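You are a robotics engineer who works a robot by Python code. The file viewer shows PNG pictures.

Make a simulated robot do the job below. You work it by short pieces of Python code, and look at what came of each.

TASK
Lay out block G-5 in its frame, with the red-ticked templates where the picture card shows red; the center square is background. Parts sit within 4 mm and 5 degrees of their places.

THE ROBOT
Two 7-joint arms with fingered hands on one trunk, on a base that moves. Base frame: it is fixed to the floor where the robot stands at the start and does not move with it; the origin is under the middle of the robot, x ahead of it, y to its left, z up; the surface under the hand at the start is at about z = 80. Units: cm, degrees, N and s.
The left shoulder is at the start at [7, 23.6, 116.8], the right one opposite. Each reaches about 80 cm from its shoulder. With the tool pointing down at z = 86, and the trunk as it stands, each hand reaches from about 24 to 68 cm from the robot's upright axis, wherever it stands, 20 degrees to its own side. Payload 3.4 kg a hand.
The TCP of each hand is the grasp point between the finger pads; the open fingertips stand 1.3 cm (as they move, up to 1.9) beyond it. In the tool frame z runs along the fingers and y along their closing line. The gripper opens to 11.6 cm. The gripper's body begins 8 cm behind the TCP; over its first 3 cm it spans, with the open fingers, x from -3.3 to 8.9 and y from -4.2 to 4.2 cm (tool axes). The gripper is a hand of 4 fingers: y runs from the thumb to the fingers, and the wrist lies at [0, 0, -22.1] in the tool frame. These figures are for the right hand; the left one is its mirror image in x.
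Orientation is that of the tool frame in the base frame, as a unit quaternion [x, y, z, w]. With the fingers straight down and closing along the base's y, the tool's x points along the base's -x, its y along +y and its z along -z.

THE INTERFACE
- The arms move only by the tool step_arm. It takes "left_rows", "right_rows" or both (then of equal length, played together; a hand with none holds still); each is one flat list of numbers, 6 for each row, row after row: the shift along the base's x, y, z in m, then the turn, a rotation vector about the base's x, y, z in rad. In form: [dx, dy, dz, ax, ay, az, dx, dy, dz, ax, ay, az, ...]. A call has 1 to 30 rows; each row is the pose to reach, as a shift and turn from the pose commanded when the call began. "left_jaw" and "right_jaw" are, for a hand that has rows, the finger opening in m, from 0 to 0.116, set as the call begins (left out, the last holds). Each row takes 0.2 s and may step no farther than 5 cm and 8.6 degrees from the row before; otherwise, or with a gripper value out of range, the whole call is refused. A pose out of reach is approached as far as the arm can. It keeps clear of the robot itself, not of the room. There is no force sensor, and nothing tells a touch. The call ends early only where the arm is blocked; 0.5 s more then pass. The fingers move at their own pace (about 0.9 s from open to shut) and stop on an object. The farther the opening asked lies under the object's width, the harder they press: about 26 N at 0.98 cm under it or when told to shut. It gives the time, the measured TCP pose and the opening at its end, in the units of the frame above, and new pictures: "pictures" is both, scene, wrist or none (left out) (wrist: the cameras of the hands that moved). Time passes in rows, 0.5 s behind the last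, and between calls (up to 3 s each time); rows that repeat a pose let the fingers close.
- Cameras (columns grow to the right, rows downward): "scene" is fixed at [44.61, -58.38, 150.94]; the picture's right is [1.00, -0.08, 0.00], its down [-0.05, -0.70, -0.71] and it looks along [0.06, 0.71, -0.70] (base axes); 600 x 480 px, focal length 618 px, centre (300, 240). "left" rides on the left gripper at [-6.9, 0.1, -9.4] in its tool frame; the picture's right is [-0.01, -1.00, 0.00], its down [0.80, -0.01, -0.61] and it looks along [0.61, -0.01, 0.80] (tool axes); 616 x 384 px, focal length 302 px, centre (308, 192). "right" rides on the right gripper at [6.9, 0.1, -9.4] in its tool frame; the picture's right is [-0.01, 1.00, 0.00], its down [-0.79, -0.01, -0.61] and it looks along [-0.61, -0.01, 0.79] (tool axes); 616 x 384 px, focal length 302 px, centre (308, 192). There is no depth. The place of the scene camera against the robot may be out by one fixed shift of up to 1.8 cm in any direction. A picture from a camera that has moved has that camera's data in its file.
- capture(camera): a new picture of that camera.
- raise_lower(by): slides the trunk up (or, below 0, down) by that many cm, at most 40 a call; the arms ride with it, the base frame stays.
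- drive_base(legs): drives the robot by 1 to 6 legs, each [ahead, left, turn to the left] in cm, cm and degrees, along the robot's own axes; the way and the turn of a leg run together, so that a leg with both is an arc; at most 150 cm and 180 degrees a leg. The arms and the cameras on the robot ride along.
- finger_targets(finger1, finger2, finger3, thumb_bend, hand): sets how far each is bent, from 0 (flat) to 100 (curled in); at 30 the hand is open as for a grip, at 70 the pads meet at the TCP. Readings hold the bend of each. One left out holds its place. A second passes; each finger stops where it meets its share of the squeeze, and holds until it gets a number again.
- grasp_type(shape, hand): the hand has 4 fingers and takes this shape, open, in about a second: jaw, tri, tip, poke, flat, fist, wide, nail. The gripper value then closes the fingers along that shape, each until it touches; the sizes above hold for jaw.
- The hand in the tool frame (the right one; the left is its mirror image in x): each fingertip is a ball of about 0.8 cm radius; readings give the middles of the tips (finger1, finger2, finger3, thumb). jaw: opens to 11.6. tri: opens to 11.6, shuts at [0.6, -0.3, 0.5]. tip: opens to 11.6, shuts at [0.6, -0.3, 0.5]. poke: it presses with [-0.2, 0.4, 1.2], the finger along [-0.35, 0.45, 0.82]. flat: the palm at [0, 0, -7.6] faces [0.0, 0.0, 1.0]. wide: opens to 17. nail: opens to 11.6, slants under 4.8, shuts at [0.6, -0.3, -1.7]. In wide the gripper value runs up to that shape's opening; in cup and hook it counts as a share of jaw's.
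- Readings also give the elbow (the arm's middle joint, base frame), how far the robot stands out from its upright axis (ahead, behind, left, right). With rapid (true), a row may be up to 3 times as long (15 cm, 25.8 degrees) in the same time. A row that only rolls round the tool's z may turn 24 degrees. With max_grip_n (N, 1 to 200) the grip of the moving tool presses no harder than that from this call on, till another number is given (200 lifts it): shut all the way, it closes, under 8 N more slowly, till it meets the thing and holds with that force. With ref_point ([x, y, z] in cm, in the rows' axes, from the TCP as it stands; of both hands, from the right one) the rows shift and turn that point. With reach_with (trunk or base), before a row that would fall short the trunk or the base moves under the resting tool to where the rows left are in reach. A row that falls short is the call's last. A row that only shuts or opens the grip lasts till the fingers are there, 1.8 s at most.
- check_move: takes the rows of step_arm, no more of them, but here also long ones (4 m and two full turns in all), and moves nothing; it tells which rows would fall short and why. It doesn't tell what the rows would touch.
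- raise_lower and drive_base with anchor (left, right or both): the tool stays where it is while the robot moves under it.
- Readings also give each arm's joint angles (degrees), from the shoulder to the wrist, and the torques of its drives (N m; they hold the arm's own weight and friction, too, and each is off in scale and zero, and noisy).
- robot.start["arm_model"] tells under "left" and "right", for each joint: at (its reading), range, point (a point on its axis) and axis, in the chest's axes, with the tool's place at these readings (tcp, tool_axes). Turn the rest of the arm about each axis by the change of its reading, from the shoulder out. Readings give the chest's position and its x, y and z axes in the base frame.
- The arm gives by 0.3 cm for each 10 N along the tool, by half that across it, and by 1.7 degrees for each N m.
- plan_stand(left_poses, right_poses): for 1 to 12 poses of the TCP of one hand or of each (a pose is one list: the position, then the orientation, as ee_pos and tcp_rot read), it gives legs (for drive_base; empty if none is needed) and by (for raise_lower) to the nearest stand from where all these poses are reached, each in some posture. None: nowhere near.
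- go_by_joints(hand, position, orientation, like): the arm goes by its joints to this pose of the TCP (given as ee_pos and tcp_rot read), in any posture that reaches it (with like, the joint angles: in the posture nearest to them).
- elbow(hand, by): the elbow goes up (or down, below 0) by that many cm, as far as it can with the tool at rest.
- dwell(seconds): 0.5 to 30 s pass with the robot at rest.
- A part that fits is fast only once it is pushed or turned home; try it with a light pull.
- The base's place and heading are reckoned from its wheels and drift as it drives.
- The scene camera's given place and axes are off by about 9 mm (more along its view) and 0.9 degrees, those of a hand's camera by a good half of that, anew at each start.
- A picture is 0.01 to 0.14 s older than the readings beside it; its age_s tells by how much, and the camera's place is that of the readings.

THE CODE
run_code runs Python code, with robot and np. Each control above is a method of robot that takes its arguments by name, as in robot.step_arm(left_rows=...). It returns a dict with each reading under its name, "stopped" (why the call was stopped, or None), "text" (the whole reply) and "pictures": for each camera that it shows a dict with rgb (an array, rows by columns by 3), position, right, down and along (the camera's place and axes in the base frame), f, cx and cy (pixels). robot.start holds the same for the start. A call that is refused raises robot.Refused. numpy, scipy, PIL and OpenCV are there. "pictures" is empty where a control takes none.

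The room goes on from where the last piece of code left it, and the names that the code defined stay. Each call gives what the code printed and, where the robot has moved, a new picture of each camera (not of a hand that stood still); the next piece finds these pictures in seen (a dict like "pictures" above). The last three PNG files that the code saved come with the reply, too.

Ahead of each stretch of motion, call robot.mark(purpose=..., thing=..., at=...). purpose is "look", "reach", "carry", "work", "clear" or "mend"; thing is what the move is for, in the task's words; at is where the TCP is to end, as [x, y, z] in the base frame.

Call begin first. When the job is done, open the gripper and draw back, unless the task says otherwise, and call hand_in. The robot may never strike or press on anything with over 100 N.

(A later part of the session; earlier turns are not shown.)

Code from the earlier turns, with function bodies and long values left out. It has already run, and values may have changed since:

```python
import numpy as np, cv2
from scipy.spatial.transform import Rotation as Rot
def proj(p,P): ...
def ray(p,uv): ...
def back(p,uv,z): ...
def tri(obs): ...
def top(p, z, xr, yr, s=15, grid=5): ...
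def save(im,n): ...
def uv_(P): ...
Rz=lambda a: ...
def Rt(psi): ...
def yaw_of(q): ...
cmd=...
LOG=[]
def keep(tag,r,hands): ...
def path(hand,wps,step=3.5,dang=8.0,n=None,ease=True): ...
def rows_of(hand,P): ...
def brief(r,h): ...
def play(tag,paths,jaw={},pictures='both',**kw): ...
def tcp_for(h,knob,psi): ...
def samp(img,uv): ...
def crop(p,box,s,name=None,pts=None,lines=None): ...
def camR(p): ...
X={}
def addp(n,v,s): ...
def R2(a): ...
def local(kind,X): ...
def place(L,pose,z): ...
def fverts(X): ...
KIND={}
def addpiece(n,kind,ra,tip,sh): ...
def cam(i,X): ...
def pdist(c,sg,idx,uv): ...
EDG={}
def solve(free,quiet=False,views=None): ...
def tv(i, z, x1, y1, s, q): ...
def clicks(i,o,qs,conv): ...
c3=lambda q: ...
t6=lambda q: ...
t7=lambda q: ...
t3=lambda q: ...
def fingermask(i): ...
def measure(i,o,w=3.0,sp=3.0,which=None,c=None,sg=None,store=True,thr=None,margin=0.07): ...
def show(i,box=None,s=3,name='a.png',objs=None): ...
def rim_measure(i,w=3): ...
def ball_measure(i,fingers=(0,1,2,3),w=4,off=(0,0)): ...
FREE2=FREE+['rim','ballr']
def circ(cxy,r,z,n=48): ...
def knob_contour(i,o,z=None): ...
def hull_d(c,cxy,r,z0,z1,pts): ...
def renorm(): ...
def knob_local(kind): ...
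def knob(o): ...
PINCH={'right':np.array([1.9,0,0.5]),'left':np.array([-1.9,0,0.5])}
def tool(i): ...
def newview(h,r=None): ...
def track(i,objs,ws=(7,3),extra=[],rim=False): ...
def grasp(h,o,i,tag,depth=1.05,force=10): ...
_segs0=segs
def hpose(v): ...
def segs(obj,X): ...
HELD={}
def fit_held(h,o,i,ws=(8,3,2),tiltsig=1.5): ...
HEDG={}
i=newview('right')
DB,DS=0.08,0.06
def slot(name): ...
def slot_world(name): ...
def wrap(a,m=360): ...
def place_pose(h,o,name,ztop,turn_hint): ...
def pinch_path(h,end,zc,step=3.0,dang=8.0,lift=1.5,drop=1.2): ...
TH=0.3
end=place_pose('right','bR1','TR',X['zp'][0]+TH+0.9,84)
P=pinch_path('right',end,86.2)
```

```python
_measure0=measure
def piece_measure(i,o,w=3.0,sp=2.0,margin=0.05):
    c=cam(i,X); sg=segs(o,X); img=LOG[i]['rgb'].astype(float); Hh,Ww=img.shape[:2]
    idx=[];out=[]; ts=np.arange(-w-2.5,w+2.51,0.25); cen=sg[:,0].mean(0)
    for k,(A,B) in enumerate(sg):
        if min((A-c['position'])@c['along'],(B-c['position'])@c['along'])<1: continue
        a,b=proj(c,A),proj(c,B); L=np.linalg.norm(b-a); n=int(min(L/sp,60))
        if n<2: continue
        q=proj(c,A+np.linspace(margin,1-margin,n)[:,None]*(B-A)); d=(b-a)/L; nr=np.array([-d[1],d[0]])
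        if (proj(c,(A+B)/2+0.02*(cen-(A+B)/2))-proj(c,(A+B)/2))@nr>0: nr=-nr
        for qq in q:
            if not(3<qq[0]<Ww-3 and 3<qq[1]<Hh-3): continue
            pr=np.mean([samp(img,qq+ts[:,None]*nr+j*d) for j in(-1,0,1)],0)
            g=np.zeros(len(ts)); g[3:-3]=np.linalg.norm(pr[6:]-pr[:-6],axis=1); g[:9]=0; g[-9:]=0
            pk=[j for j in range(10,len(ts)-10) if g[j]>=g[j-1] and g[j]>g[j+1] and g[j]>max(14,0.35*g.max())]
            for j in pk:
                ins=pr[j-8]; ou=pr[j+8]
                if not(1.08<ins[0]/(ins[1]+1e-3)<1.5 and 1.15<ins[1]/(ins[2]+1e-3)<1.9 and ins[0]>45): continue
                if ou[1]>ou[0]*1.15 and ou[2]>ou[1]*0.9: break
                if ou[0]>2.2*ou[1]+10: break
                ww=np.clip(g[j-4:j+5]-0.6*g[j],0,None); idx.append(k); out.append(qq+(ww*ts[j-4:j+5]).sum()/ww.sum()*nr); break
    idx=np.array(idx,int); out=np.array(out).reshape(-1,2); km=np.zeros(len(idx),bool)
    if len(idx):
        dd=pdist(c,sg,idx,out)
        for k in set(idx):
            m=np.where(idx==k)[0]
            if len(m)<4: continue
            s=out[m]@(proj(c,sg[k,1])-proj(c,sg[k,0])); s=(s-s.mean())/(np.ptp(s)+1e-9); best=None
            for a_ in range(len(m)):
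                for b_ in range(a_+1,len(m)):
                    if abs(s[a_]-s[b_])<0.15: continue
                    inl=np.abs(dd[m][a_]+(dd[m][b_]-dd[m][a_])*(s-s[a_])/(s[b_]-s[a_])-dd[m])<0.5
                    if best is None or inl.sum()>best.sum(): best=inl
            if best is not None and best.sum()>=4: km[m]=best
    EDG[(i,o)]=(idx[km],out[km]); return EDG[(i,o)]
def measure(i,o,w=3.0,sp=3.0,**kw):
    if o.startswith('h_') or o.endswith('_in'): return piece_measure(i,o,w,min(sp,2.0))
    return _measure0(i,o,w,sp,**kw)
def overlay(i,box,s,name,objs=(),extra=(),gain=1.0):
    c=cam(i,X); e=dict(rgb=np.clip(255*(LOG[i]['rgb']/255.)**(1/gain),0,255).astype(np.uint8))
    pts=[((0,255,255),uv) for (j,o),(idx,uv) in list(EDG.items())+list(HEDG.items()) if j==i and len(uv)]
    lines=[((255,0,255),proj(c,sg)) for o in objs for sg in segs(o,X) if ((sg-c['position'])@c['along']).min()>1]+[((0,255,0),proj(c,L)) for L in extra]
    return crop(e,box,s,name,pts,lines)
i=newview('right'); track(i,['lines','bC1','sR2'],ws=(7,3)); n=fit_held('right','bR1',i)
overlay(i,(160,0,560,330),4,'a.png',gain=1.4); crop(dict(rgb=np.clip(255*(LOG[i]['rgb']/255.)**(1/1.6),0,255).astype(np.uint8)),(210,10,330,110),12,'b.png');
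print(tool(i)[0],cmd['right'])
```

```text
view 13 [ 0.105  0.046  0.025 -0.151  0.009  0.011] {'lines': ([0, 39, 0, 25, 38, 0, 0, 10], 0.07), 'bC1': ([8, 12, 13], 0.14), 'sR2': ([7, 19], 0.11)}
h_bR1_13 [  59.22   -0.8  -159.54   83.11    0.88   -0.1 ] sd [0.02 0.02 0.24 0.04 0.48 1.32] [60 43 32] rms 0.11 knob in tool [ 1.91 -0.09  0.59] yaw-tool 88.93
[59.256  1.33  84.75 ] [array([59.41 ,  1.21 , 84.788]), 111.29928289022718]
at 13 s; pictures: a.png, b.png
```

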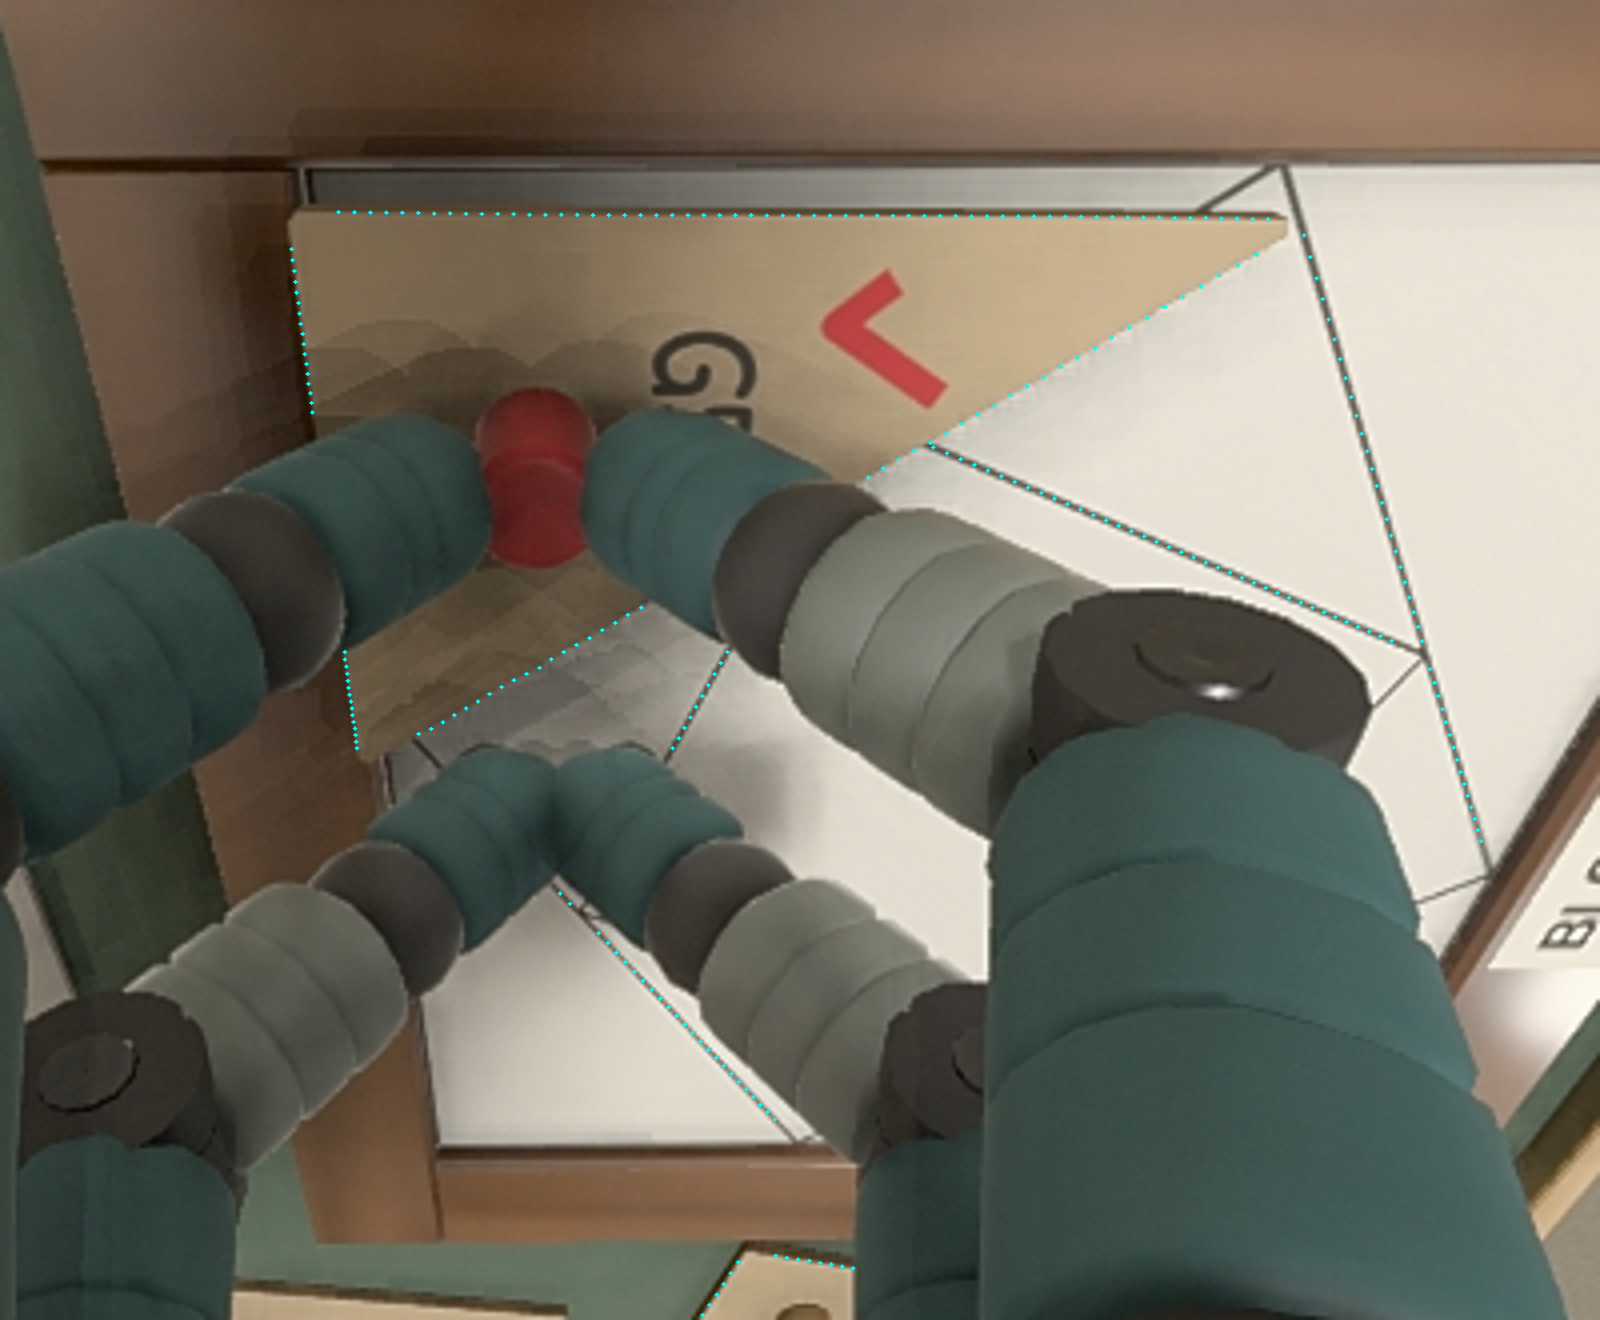

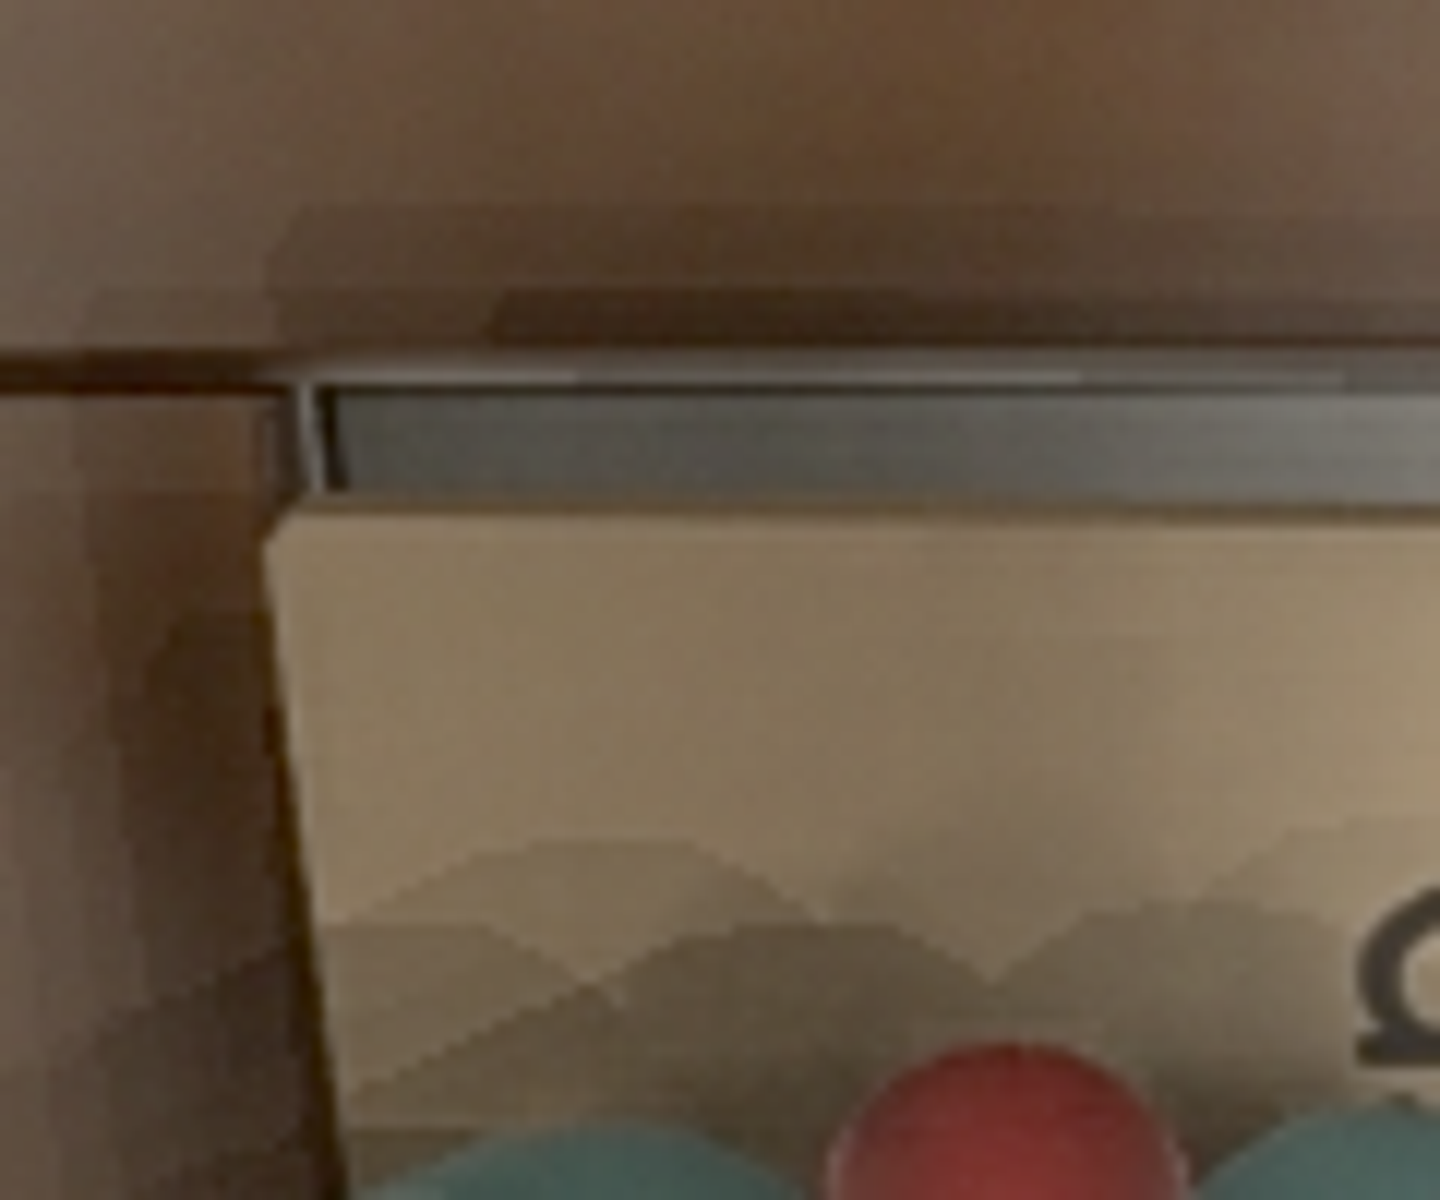

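```python
for k in list(EDG):
    if k[1] in('rimfoot',): pass
FREE2+=['v11','v%d'%i]; solve(FREE2,quiet=True)
for n_ in ('cam_right','zt','zp','frame','S','big','small','ballr','v5','v9','v11','v13'): print(n_,X[n_])
def profile(i,k,s0,s1,h=np.arange(7.45,8.3,0.025)):
    c=cam(i,X); out=[]
    for hh in h:
        L=np.c_[np.linspace(s0,s1,12),np.full(12,hh)]@R2(-90*k).T
        out.append(samp(LOG[i]['rgb'].astype(float),proj(c,place(L,X['frame'],X['zp'][0]))).mean(0)[[0,2]])
    cl=R2(90*k)@R2(-X['frame'][2])@(c['position'][:2]-X['frame'][:2])
    print(i,k,'slope %.2f'%((7.7-cl[1])/(c['position'][2]-X['zp'][0])),' '.join('%.3f:%d/%d'%(a,*b) for a,b in zip(h,out)))
profile(i,0,7.2,7.5); profile(i,0,0.2,0.9); profile(i,1,2.5,4.5); profile(i,1,-6,-4); profile(i,3,3,6); profile(i,2,-7,-3)
n=fit_held('right','bR1',i)
def held_error(n,name,verbose=True):
    R,t=hpose(X[n]); kn=t+R.apply(np.r_[knob_local(KIND[n]),0]); kw,aw=slot_world(name)
    dy=wrap(aw-X[n][2],90 if name=='C' else 360); d=kw-kn[:2]
    Vv=segs(n,X)[:,0]; f=X['frame']
    if verbose: print('to slot',d,'(frame',R2(-f[2])@d,') dyaw %.2f'%dy,'corners in frame',((Vv[:,:2]-f[:2])@R2(f[2])).tolist().__repr__() if 0 else ((Vv[:,:2]-f[:2])@R2(f[2])).round(2).tolist(),'bottom over paper',(Vv[:,2]-TH-X['zp'][0]).round(2))
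    return d,dy,kn
held_error(n,'TR')
```

```text
cam_right [-0.379  0.136  0.259  0.363  0.307  0.181]
zt [80.999]
zp [81.9]
frame [ 53.006   2.644 -68.941]
S [15.238  0.6    0.6  ]
big [9.046 6.038]
small [6.532 4.343]
ballr [0.773]
v5 [-0.028 -0.048  0.024 -0.003  0.017  0.019]
v9 [ 0.003  0.056 -0.047  0.048  0.009  0.02 ]
v11 [-0.038  0.041 -0.028 -0.018 -0.061 -0.079]
v13 [ 0.065  0.026  0.012 -0.059  0.005  0.034]
13 0 slope 0.21 7.450:49/30 7.475:49/30 7.500:48/30 7.525:48/30 7.550:48/31 7.575:47/29 7.600:42/24 7.625:35/18 7.650:36/18 7.675:50/31 7.700:57/37 7.725:50/30 7.750:41/21 7.775:37/17 7.800:36/16 7.825:37/17 7.850:36/14 7.875:35/11 7.900:39/12 7.925:41/13 7.950:42/12 7.975:41/12 8.000:41/11 8.025:40/11 8.050:39/12 8.075:39/12 8.100:38/12 8.125:38/13 8.150:38/13 8.175:38/13 8.200:39/14 8.225:40/15 8.250:40/15 8.275:40/15 8.300:41/15
13 0 slope 0.21 7.450:56/45 7.475:56/44 7.500:55/44 7.525:55/43 7.550:54/43 7.575:51/38 7.600:43/30 7.625:37/23 7.650:41/25 7.675:56/39 7.700:67/48 7.725:63/41 7.750:55/32 7.775:53/29 7.800:54/29 7.825:55/30 7.850:56/30 7.875:55/28 7.900:53/26 7.925:53/25 7.950:53/25 7.975:51/24 8.000:49/21 8.025:45/18 8.050:43/16 8.075:44/17 8.100:44/17 8.125:44/18 8.150:45/18 8.175:45/18 8.200:45/19 8.225:45/19 8.250:44/18 8.275:44/18 8.300:44/19
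13 1 slope -0.19 7.450:204/181 7.475:203/180 7.500:204/181 7.525:206/183 7.550:206/185 7.575:177/156 7.600:127/106 7.625:87/63 7.650:97/67 7.675:101/65 7.700:102/58 7.725:102/51 7.750:115/60 7.775:121/63 7.800:123/64 7.825:123/63 7.850:123/63 7.875:124/63 7.900:125/64 7.925:125/64 7.950:126/64 7.975:126/65 8.000:127/65 8.025:128/65 8.050:128/65 8.075:129/66 8.100:129/66 8.125:129/66 8.150:128/66 8.175:128/65 8.200:127/65 8.225:127/65 8.250:126/65 8.275:125/65 8.300:125/64
13 1 slope -0.19 7.450:61/52 7.475:61/51 7.500:62/52 7.525:64/55 7.550:64/55 7.575:51/42 7.600:40/30 7.625:54/43 7.650:51/38 7.675:47/32 7.700:43/27 7.725:29/12 7.750:31/13 7.775:35/16 7.800:35/16 7.825:36/16 7.850:40/19 7.875:44/21 7.900:47/23 7.925:46/22 7.950:46/21 7.975:46/21 8.000:46/21 8.025:48/21 8.050:49/21 8.075:50/22 8.100:52/23 8.125:54/24 8.150:55/24 8.175:55/24 8.200:55/23 8.225:56/24 8.250:57/24 8.275:58/24 8.300:58/25
13 3 slope 1.43 7.450:182/162 7.475:178/158 7.500:172/152 7.525:166/146 7.550:159/140 7.575:145/127 7.600:129/110 7.625:112/93 7.650:95/76 7.675:80/61 7.700:69/49 7.725:61/40 7.750:53/31 7.775:45/22 7.800:41/17 7.825:42/17 7.850:44/17 7.875:45/17 7.900:47/18 7.925:50/19 7.950:54/22 7.975:58/25 8.000:62/27 8.025:68/32 8.050:74/38 8.075:81/44 8.100:88/50 8.125:95/55 8.150:98/57 8.175:98/56 8.200:98/55 8.225:97/54 8.250:97/53 8.275:98/52 8.300:98/52
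13 2 slope 1.03 7.450:209/185 7.475:207/184 7.500:206/183 7.525:205/183 7.550:197/176 7.575:175/155 7.600:140/121 7.625:113/95 7.650:98/80 7.675:89/72 7.700:84/67 7.725:82/64 7.750:82/64 7.775:84/65 7.800:85/66 7.825:86/66 7.850:87/65 7.875:88/65 7.900:92/66 7.925:97/69 7.950:103/73 7.975:108/76 8.000:110/77 8.025:110/76 8.050:111/76 8.075:111/75 8.100:112/75 8.125:113/75 8.150:115/75 8.175:118/77 8.200:122/81 8.225:127/85 8.250:129/87 8.275:129/87 8.300:129/87
h_bR1_13 [  59.29   -0.78 -159.72   83.09    0.76   -0.4 ] sd [0.01 0.02 0.23 0.04 0.48 1.29] [60 43 32] rms 0.11 knob in tool [ 1.88 -0.08  0.63] yaw-tool 88.77
to slot [ 0.095 -0.174] (frame [0.196 0.026] ) dyaw 0.78 corners in frame [[7.51, 7.62], [7.39, -1.42], [1.47, 7.71]] bottom over paper [0.9  0.8  0.96]
at 13 s; pictures: none, as the robot has not moved
```

```python
DB,DS=0.09,0.08
def goal_from(h,n,name,gap=0.0,inward=0.0):
    """commanded pose that brings the held piece to its slot, 'gap' over the paper"""
    d,dy,kn=held_error(n,name,False); p0,psi=cmd[h]; i=int(n.split('_')[-1]); tp,tR=tool(i)
    k,a=slot(name); off=np.zeros(2)
    if inward and name!='C': off=inward*(R2(a+X['frame'][2])@np.array([1,-1]))
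    arm=tp-kn; dz=X['zp'][0]+TH+gap-kn[2]
    return np.r_[p0+np.r_[d+off,dz]+Rz(dy).apply(arm)-arm,psi+dy]
P=np.array([goal_from('right',n,'TR',0.5,0.1),goal_from('right',n,'TR',0.15,0.1),goal_from('right',n,'TR',0.05,0.0)]); print(P)
r=play('setTR',{'right':P})
i=newview('right'); track(i,['lines','bC1','sR2'],ws=(5,2.5)); n=fit_held('right','bR1',i); held_error(n,'TR'); print(tool(i)[0])
overlay(i,(190,10,530,220),5,'a.png',gain=1.5);
```

```text
[[ 59.366   1.077  84.391 112.082]
 [ 59.366   1.077  84.041 112.082]
 [ 59.495   1.02   83.941 112.082]]
right t 14.4 stopped None pos [59.47, 1.04, 84.03] cmd [59.5   1.02 83.94] yaw 112.02 cmd 112.08 tilt [-0.13 -0.19] open 0.63
  tips [[1.9, 1.1, 0.42], [-1.85, 0.56, 0.36], [-1.86, -0.54, 0.38], [1.95, -1.25, 0.42]] bend [68.0, 71.0, 71.0, 66.0]
  joints [73.1, 19.9, -88.0, 87.3, -105.7, 85.6, 65.8] elbow [55.07, -29.03, 109.52] chest [14.68, -11.79, 117.16]
view 15 [ 0.031 -0.003 -0.036 -0.051  0.015 -0.005] {'lines': ([0, 39, 4, 30, 22, 5, 5, 11], 0.09), 'bC1': ([8, 12, 13], 0.12), 'sR2': ([3, 7], 0.11)}
h_bR1_15 [  59.39   -0.98 -158.97   82.4     1.58   -1.27] sd [0.01 0.02 0.24 0.04 0.5  1.27] [60 38 34] rms 0.16 knob in tool [ 1.87 -0.03  0.55] yaw-tool 89.05
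to slot [0.017 0.009] (frame [-0.002  0.019] ) dyaw 0.03 corners in frame [[7.69, 7.67], [7.69, -1.37], [1.66, 7.67]] bottom over paper [ 0.26 -0.02  0.37]
[59.462  1.124 84.026]
at 14 s; pictures: scene, right, a.png
```

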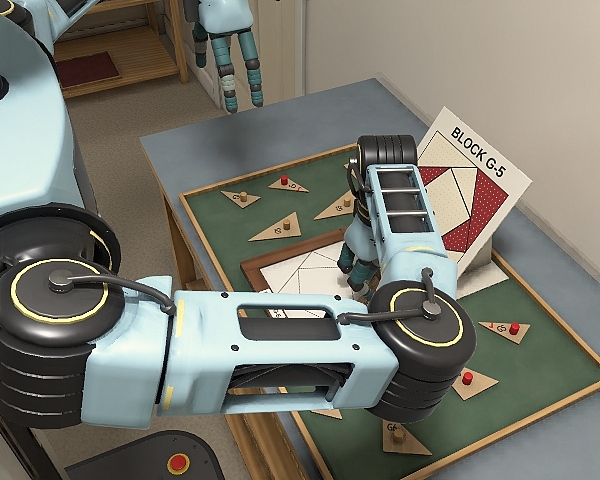

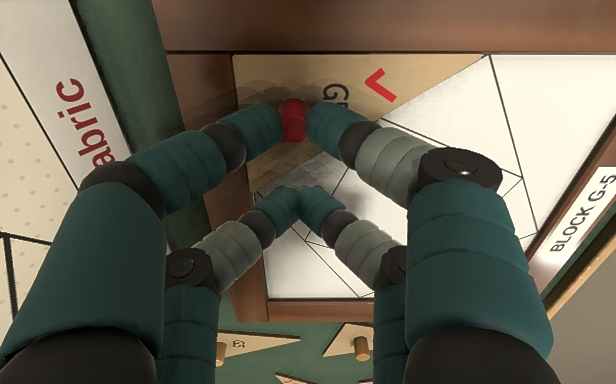

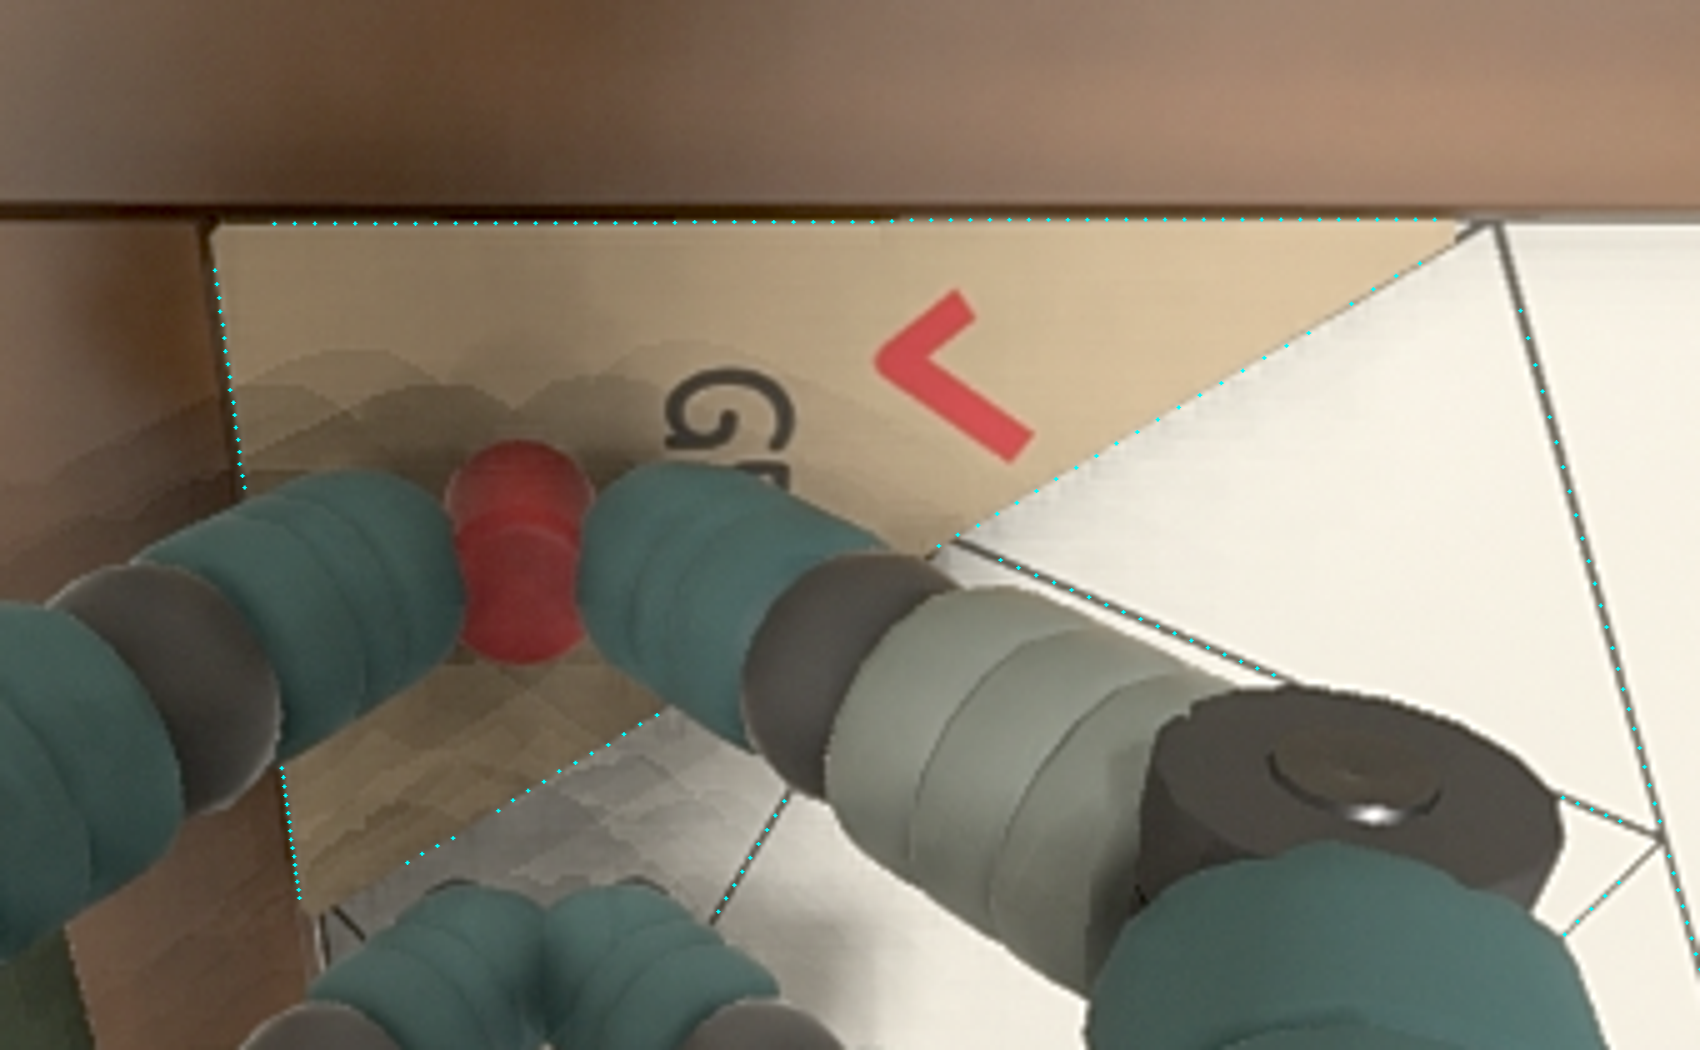

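```python
def setdown(h,dz,tag,opening=2.4,dxy=(0,0)):
    p0,psi=cmd[h]
    if dz: play(tag+'_dn',{h:np.array([np.r_[p0+[dxy[0],dxy[1],-dz],psi]])},pictures=None)
    robot.mark(purpose='clear',thing=THING,at=[float(x) for x in (cmd[h][0]+[0,0,3]).round(1)])
    return play(tag,{h:np.array([np.r_[cmd[h][0],psi]])},jaw={h:opening})
THING='red-ticked large template'
r=setdown('right',0.13,'relTR')
addp('zin',X['zp'][0]+TH,0.1)
def register(o,name):
    n=o+'_in'; KIND[n]=KIND[o]; kw,aw=slot_world(name); addp(n,[*(kw-R2(aw)@knob_local(KIND[o])),aw],[1,1,10]); SLOT[n]=name; return n
SLOT={}
def report(n):
    f=X['frame']; global DB,DS
    db,ds=DB,DS; DB=DS=0; kw,aw=slot_world(SLOT[n]); DB,DS=db,ds
    Vv=segs(n,X)[:,0]; print(n,SLOT[n],'off nominal (frame axes)',(R2(-f[2])@(knob(n)-kw)).round(3),'deg %.2f'%wrap(X[n][2]-aw,90 if SLOT[n]=='C' else 360),((Vv[:,:2]-f[:2])@R2(f[2])).round(2).tolist())
i=newview('right'); track(i,['lines','bC1','sR2'],ws=(5,2.5)); n=fit_held('right','bR1',i); held_error(n,'TR'); print(tool(i)[0])
m=register('bR1','TR'); track(i,[m],ws=(4,2),extra=[m]); report(m)
overlay(i,(190,10,530,220),5,'a.png',gain=1.5);
```

```text
right t 15.0 stopped None pos [59.46, 0.96, 83.92] cmd [59.5   1.02 83.81] yaw 112.02 cmd 112.08 tilt [-0.13 -0.19] open 0.63
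  tips [[1.9, 1.1, 0.42], [-1.85, 0.56, 0.36], [-1.86, -0.54, 0.38], [1.79, -1.23, 0.38]] bend [68.0, 71.0, 71.0, 66.0]
  joints [73.0, 20.0, -88.1, 87.3, -105.7, 85.5, 65.7] elbow [55.16, -29.23, 109.34] chest [14.66, -11.76, 117.16]
right t 15.9 stopped None pos [59.5, 0.82, 83.87] cmd [59.5   1.02 83.81] yaw 111.86 cmd 112.08 tilt [-0.13 -0.19] open 2.4
  tips [[1.9, 1.92, 0.37], [-1.88, 1.81, 0.45], [-1.94, -1.96, 0.53], [1.76, -2.03, 0.52]] bend [62.0, 63.0, 63.0, 61.0]
  joints [73.0, 20.1, -88.1, 87.3, -105.8, 85.5, 65.7] elbow [55.26, -29.45, 109.43] chest [14.68, -11.8, 117.16]
view 17 [-0.002 -0.032  0.062 -0.006  0.12  -0.028] {'lines': ([0, 21, 7, 36, 0, 0, 19, 19], 0.09), 'bC1': ([14, 18, 13], 0.13), 'sR2': ([0, 4], 0.06)}
h_bR1_17 [  59.4    -0.96 -158.94   82.13    0.08    0.37] sd [0.01 0.02 0.24 0.04 0.43 1.24] [60 40 36] rms 0.20 knob in tool [ 1.67 -0.08  0.67] yaw-tool 89.12
to slot [ 0.01  -0.014] (frame [0.016 0.005] ) dyaw -0.00 corners in frame [[7.67, 7.68], [7.67, -1.36], [1.63, 7.68]] bottom over paper [-0.09 -0.04 -0.07]
[59.527  0.969 83.844]
view 17 [-0.02  -0.103  0.089  0.001  0.116 -0.007] {'bR1_in': ([60, 40, 36], 0.26)}
bR1_in TR off nominal (frame axes) [0.097 0.085] deg -0.02 [[7.7, 7.68], [7.69, -1.36], [1.66, 7.69]]
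at 16 s; pictures: scene, right, a.png
```

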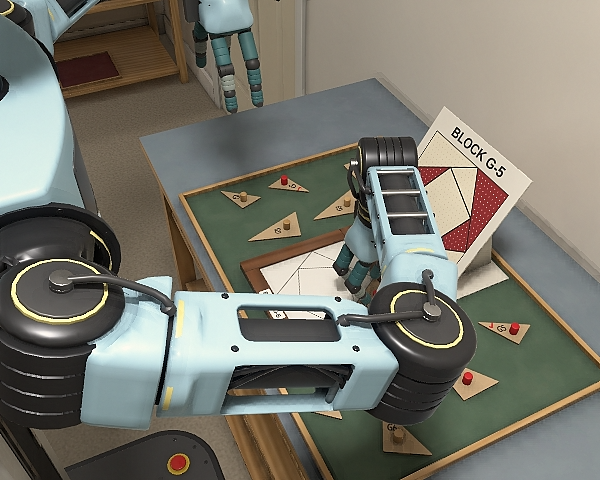

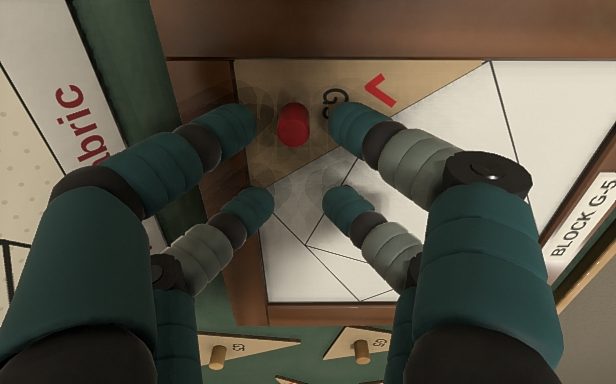

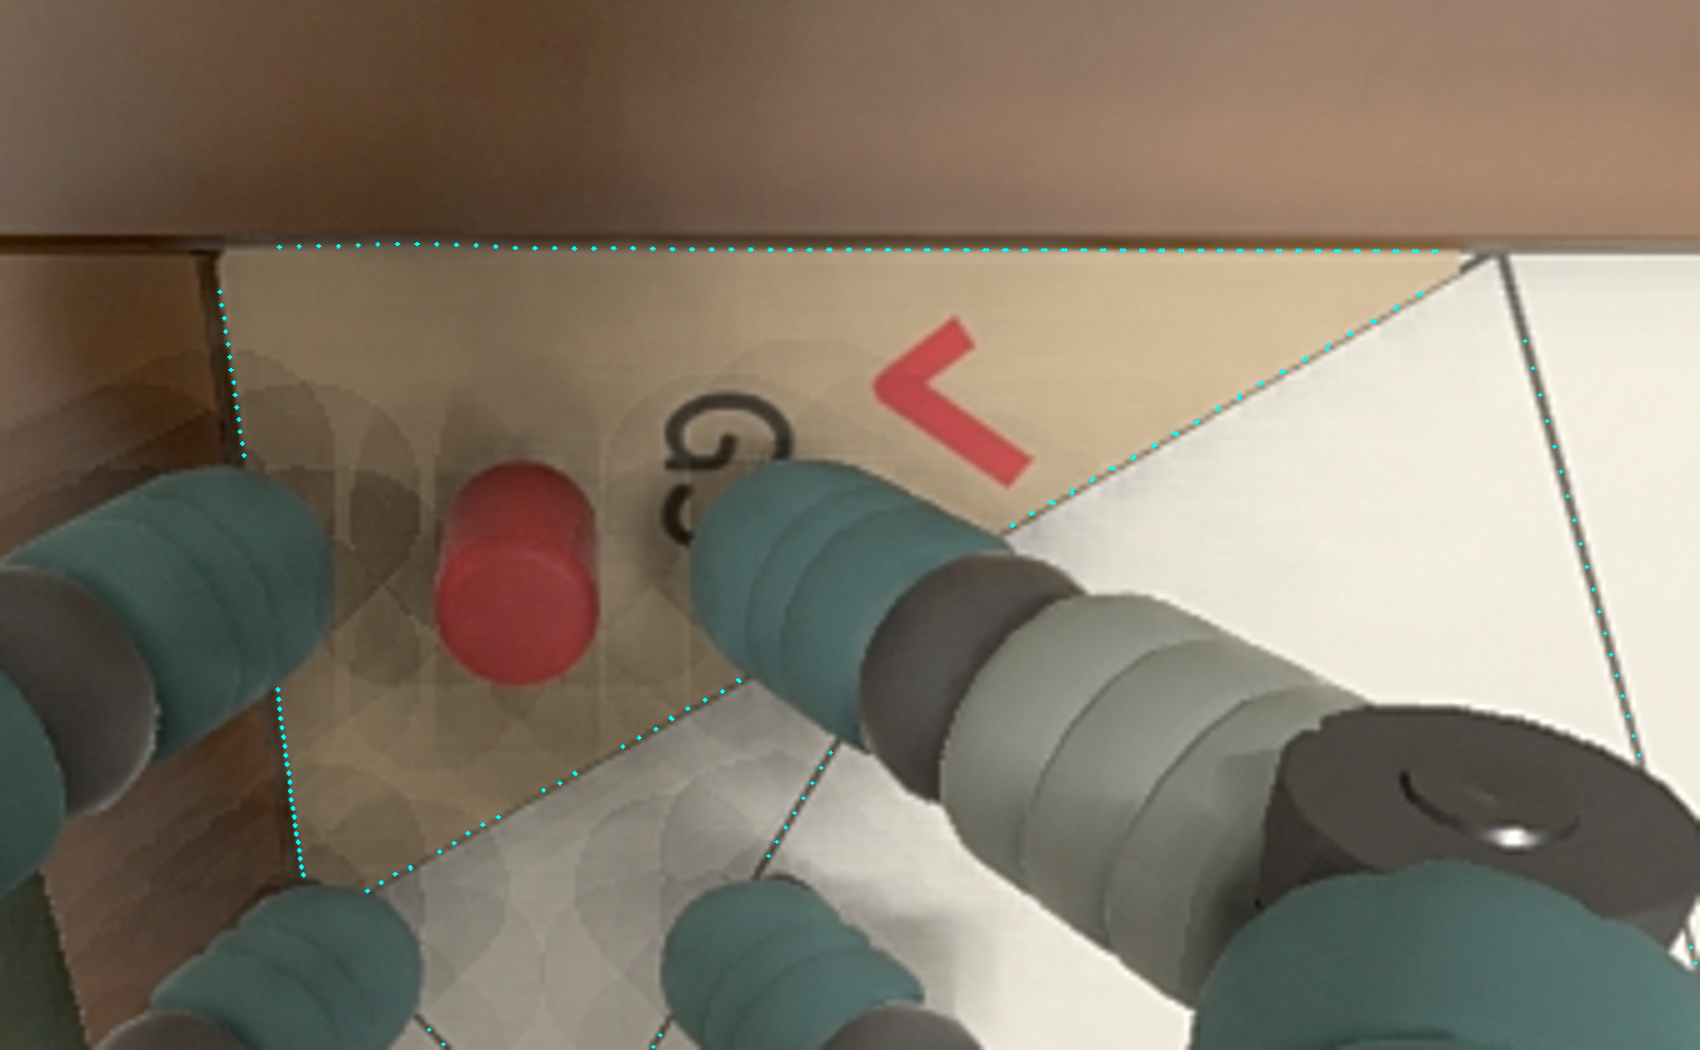

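```python
def reach(h,o,psi,thing,zc=86.6,hover=1.8,opening=2.4):
    global THING; THING=thing
    t=tcp_for(h,[*knob(o),X['zt'][0]+1.05+hover],psi); P=pinch_path(h,np.r_[t,psi],zc,lift=0.8)
    txt=robot.check_move(**{h+'_rows':rows_of(h,P)})['text']; print(len(P),txt.split('\n')[0])
    if not txt.startswith('every row'): print(txt); return None
    robot.mark(purpose='reach',thing=thing,at=[float(x) for x in (t-[0,0,hover]).round(1)])
    HELD.pop(h,None)
    return play('pre_'+o,{h:P},jaw={h:opening})
r=reach('right','bR2',204,'second red-ticked large template')
i=newview('right'); track(i,['bR2','bR1_in','sC1','lines'],ws=(7,3))
tp,tR=tool(i); print(tp,'knob top in tool',tR.inv().apply(np.r_[knob('bR2'),X['zt'][0]+1.5]-tp))
overlay(i,(0,0,616,384),3,'a.png',objs=['bR2']);
```

```text
18 every row is in reach
right t 20.1 stopped None pos [68.54, -15.76, 84.46] cmd [ 68.44 -15.57  84.35] yaw -155.87 cmd 204.00 tilt [-0.11 -0.02] open 2.32
  tips [[1.86, 1.96, 0.36], [-1.92, 2.08, 0.52], [-1.88, -1.99, 0.51], [1.84, -1.93, 0.45]] bend [62.0, 62.0, 62.0, 62.0]
  joints [75.9, 48.0, -89.5, 94.0, -100.2, 80.7, -47.4] elbow [53.91, -42.62, 112.18] chest [14.63, -11.9, 117.19]
view 19 [-0.101  0.001 -0.016 -0.041 -0.006  0.016] {'bR2': ([16, 38, 29], 0.11), 'bR1_in': ([23, 9], 0.19), 'sC1': ([11, 25, 12], 0.18), 'lines': ([0, 6], 0.11)}
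[ 68.514 -15.726  84.514] knob top in tool [ 1.905 -0.169  2.011]
at 20 s; pictures: scene, right, a.png
```

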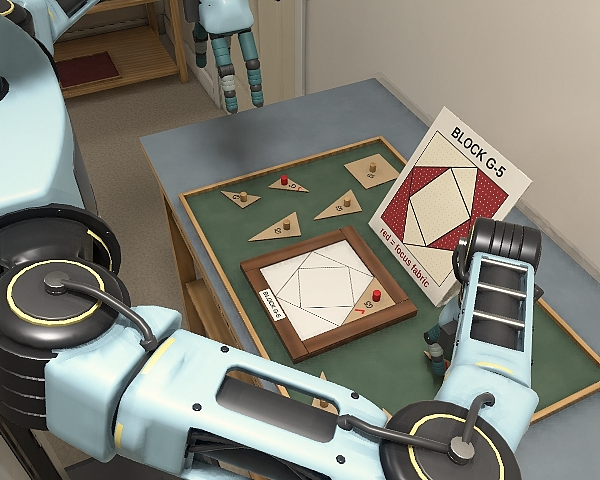

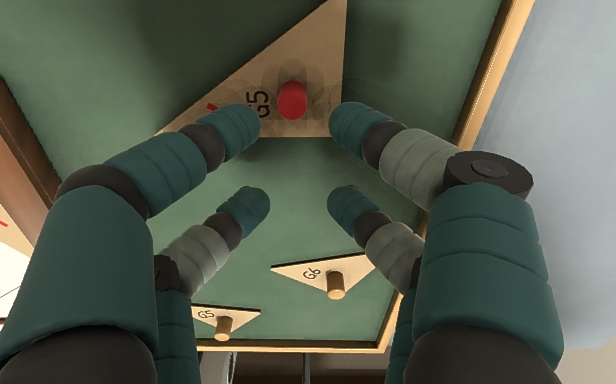

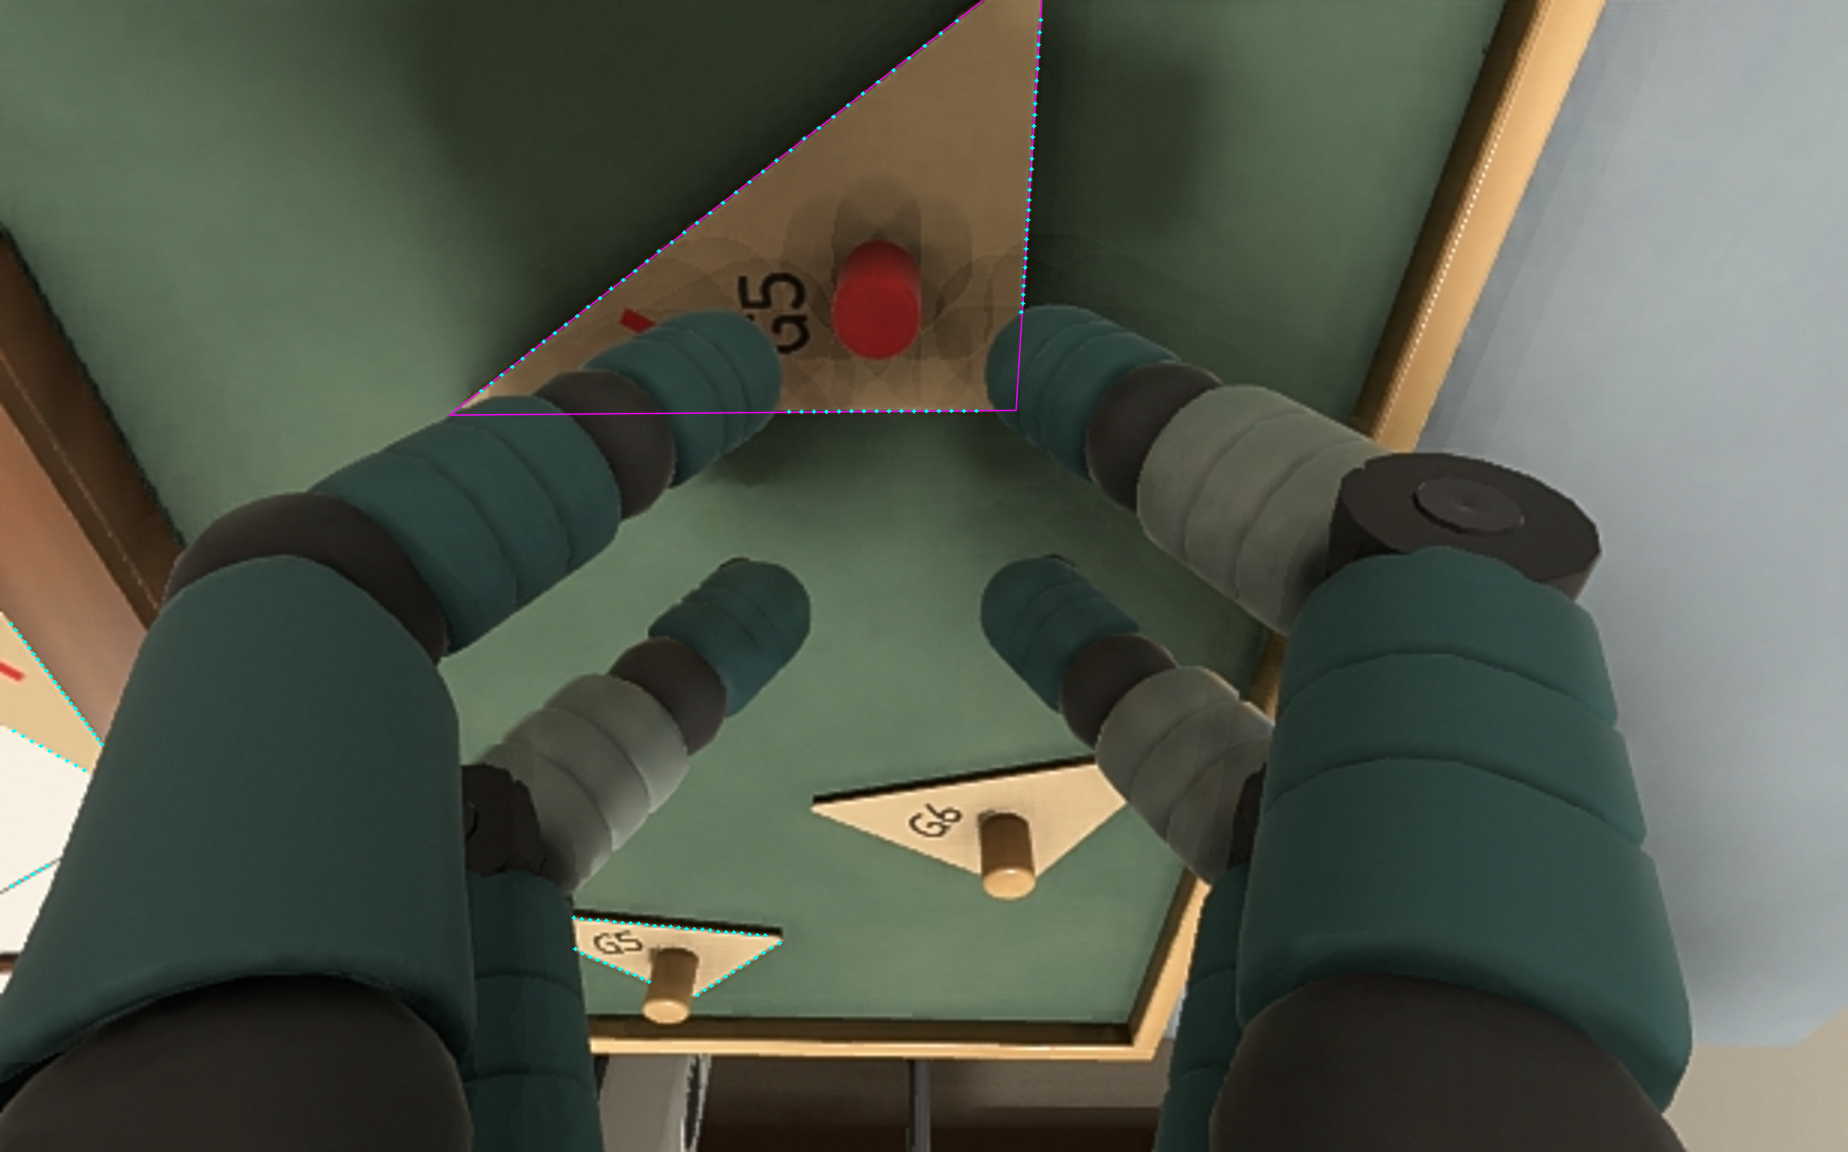

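```python
for k in [(15,'lines'),(17,'bR1_in')]: EDG.pop(k,None)
FREE2+=['v17','v19','bR1_in','zin']; solve(FREE2,quiet=True)
for n_ in ('cam_right','zt','zp','zin','frame','big','small','v19'): print(n_,X[n_])
r=grasp('right','bR2',i,'gripR2',depth=1.0)
i=newview('right'); track(i,['sC1','bR1_in'],ws=(4,2.5)); n=fit_held('right','bR2',i); print(tool(i)[0],X['bR2'])
```

```text
cam_right [-0.355  0.152  0.239  0.357  0.307  0.214]
zt [80.975]
zp [81.886]
zin [82.199]
frame [ 53.014   2.625 -68.921]
big [9.043 6.039]
small [6.532 4.351]
v19 [-0.005 -0.018 -0.03  -0.012 -0.006  0.035]
shift [-0.08  0.15 -2.06]
right t 21.3 stopped None pos [68.23, -15.54, 82.38] cmd [ 68.36 -15.41  82.29] yaw -155.87 cmd 204.00 tilt [-0.11 -0.02] open 2.32
  tips [[1.86, 1.96, 0.36], [-1.92, 2.08, 0.52], [-1.88, -1.99, 0.51], [1.84, -1.93, 0.45]] bend [62.0, 62.0, 62.0, 62.0]
  joints [73.9, 47.1, -90.4, 92.8, -101.8, 78.4, -47.1] elbow [53.79, -41.83, 111.13] chest [14.63, -11.9, 117.19]
right t 23.2 stopped None pos [68.24, -15.54, 82.38] cmd [ 68.36 -15.41  82.29] yaw -155.87 cmd 204.00 tilt [-0.11 -0.02] open 0.39
  tips [[1.91, 1.37, 0.39], [-1.86, 0.53, 0.24], [-1.91, -0.59, 0.32], [1.81, -0.89, 0.38]] bend [66.0, 71.0, 71.0, 69.0]
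  joints [73.9, 47.1, -90.4, 92.8, -101.8, 78.4, -47.1] elbow [53.79, -41.83, 111.13] chest [14.63, -11.9, 117.19]
view 21 [ 0.009  0.031  0.028 -0.052 -0.033  0.039] {'sC1': ([0, 16, 13], 0.09), 'bR1_in': ([13, 5], 0.14)}
h_bR2_21 [ 69.78 -14.09 114.25  81.01   0.81   0.38] sd [0.01 0.01 0.18 0.05 0.74 1.35] [19 53 37] rms 0.12 knob in tool [2.08 0.23 0.36] yaw-tool 270.07
[ 68.256 -15.534  82.406] [ 69.74  -14.    113.893]
at 23 s; pictures: scene, right
```

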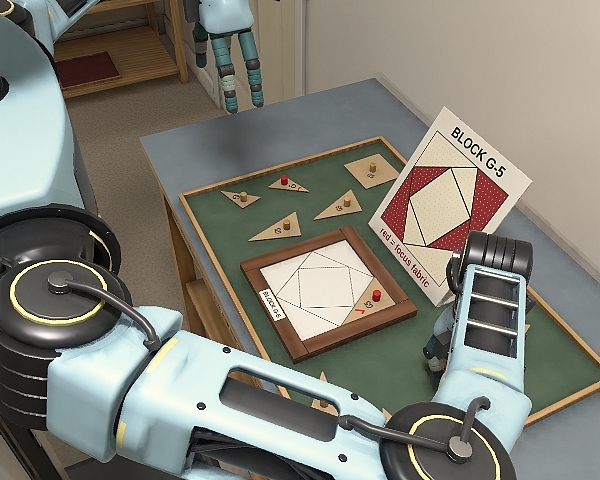

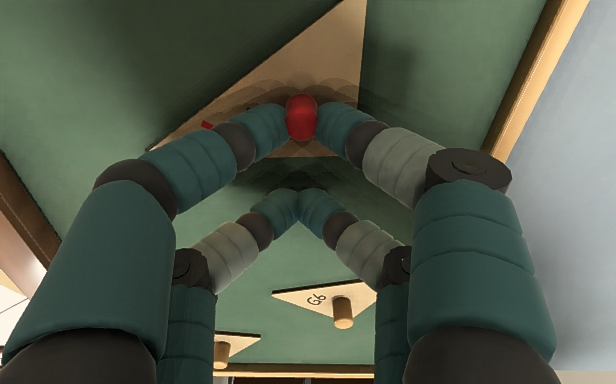

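```python
def carry(h,o,name,turn,gap=0.7,zc=86.4):
    end=place_pose(h,o,name,X['zp'][0]+TH+gap,turn); P=pinch_path(h,end,zc)
    txt=robot.check_move(**{h+'_rows':rows_of(h,P)})['text']; print(len(P),end,txt.split('\n')[0])
    if not txt.startswith('every row'): print(txt); return None
    robot.mark(purpose='carry',thing=THING,at=[float(x) for x in (end[:3]-[0,0,gap]).round(1)])
    return play('over_'+name,{h:P})
r=carry('right','bR2','BL',-93)
i=newview('right'); track(i,['lines','bC1','sR2','sC2'],ws=(7,3)); n=fit_held('right','bR2',i); held_error(n,'BL'); print(tool(i)[0])
overlay(i,(60,0,560,330),3,'a.png',gain=1.4);
```

```text
18 [ 45.255   7.847  84.292 111.005] every row is in reach
right t 27.5 stopped None pos [45.09, 7.84, 84.24] cmd [45.26  7.85 84.29] yaw 111.03 cmd 111.00 tilt [0. 0.] open 0.39
  tips [[1.91, 1.37, 0.39], [-1.86, 0.53, 0.24], [-1.91, -0.59, 0.32], [1.81, -0.89, 0.38]] bend [67.0, 71.0, 71.0, 69.0]
  joints [70.9, 3.7, -90.2, 94.0, -109.2, 89.8, 89.3] elbow [53.31, -21.92, 107.23] chest [14.56, -11.75, 116.55]
view 23 [ 0.035 -0.02  -0.027  0.014  0.006 -0.004] {'lines': ([0, 0, 18, 21, 0, 14, 38], 0.1), 'bC1': ([22, 16, 4], 0.51), 'sC2': ([14, 21, 17], 0.07)}
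h_bR2_23 [46.6   6.28 21.03 82.83  0.48 -0.32] sd [0.01 0.01 0.18 0.05 1.34 0.73] [20 46 37] rms 0.16 knob in tool [2.1  0.23 0.4 ] yaw-tool 270.00
to slot [ 0.017 -0.042] (frame [0.045 0.001] ) dyaw 0.05 corners in frame [[-7.73, -7.69], [-7.73, 1.36], [-1.7, -7.69]] bottom over paper [0.63 0.7  0.59]
[45.235  7.907 84.269]
at 28 s; pictures: scene, right, a.png
```

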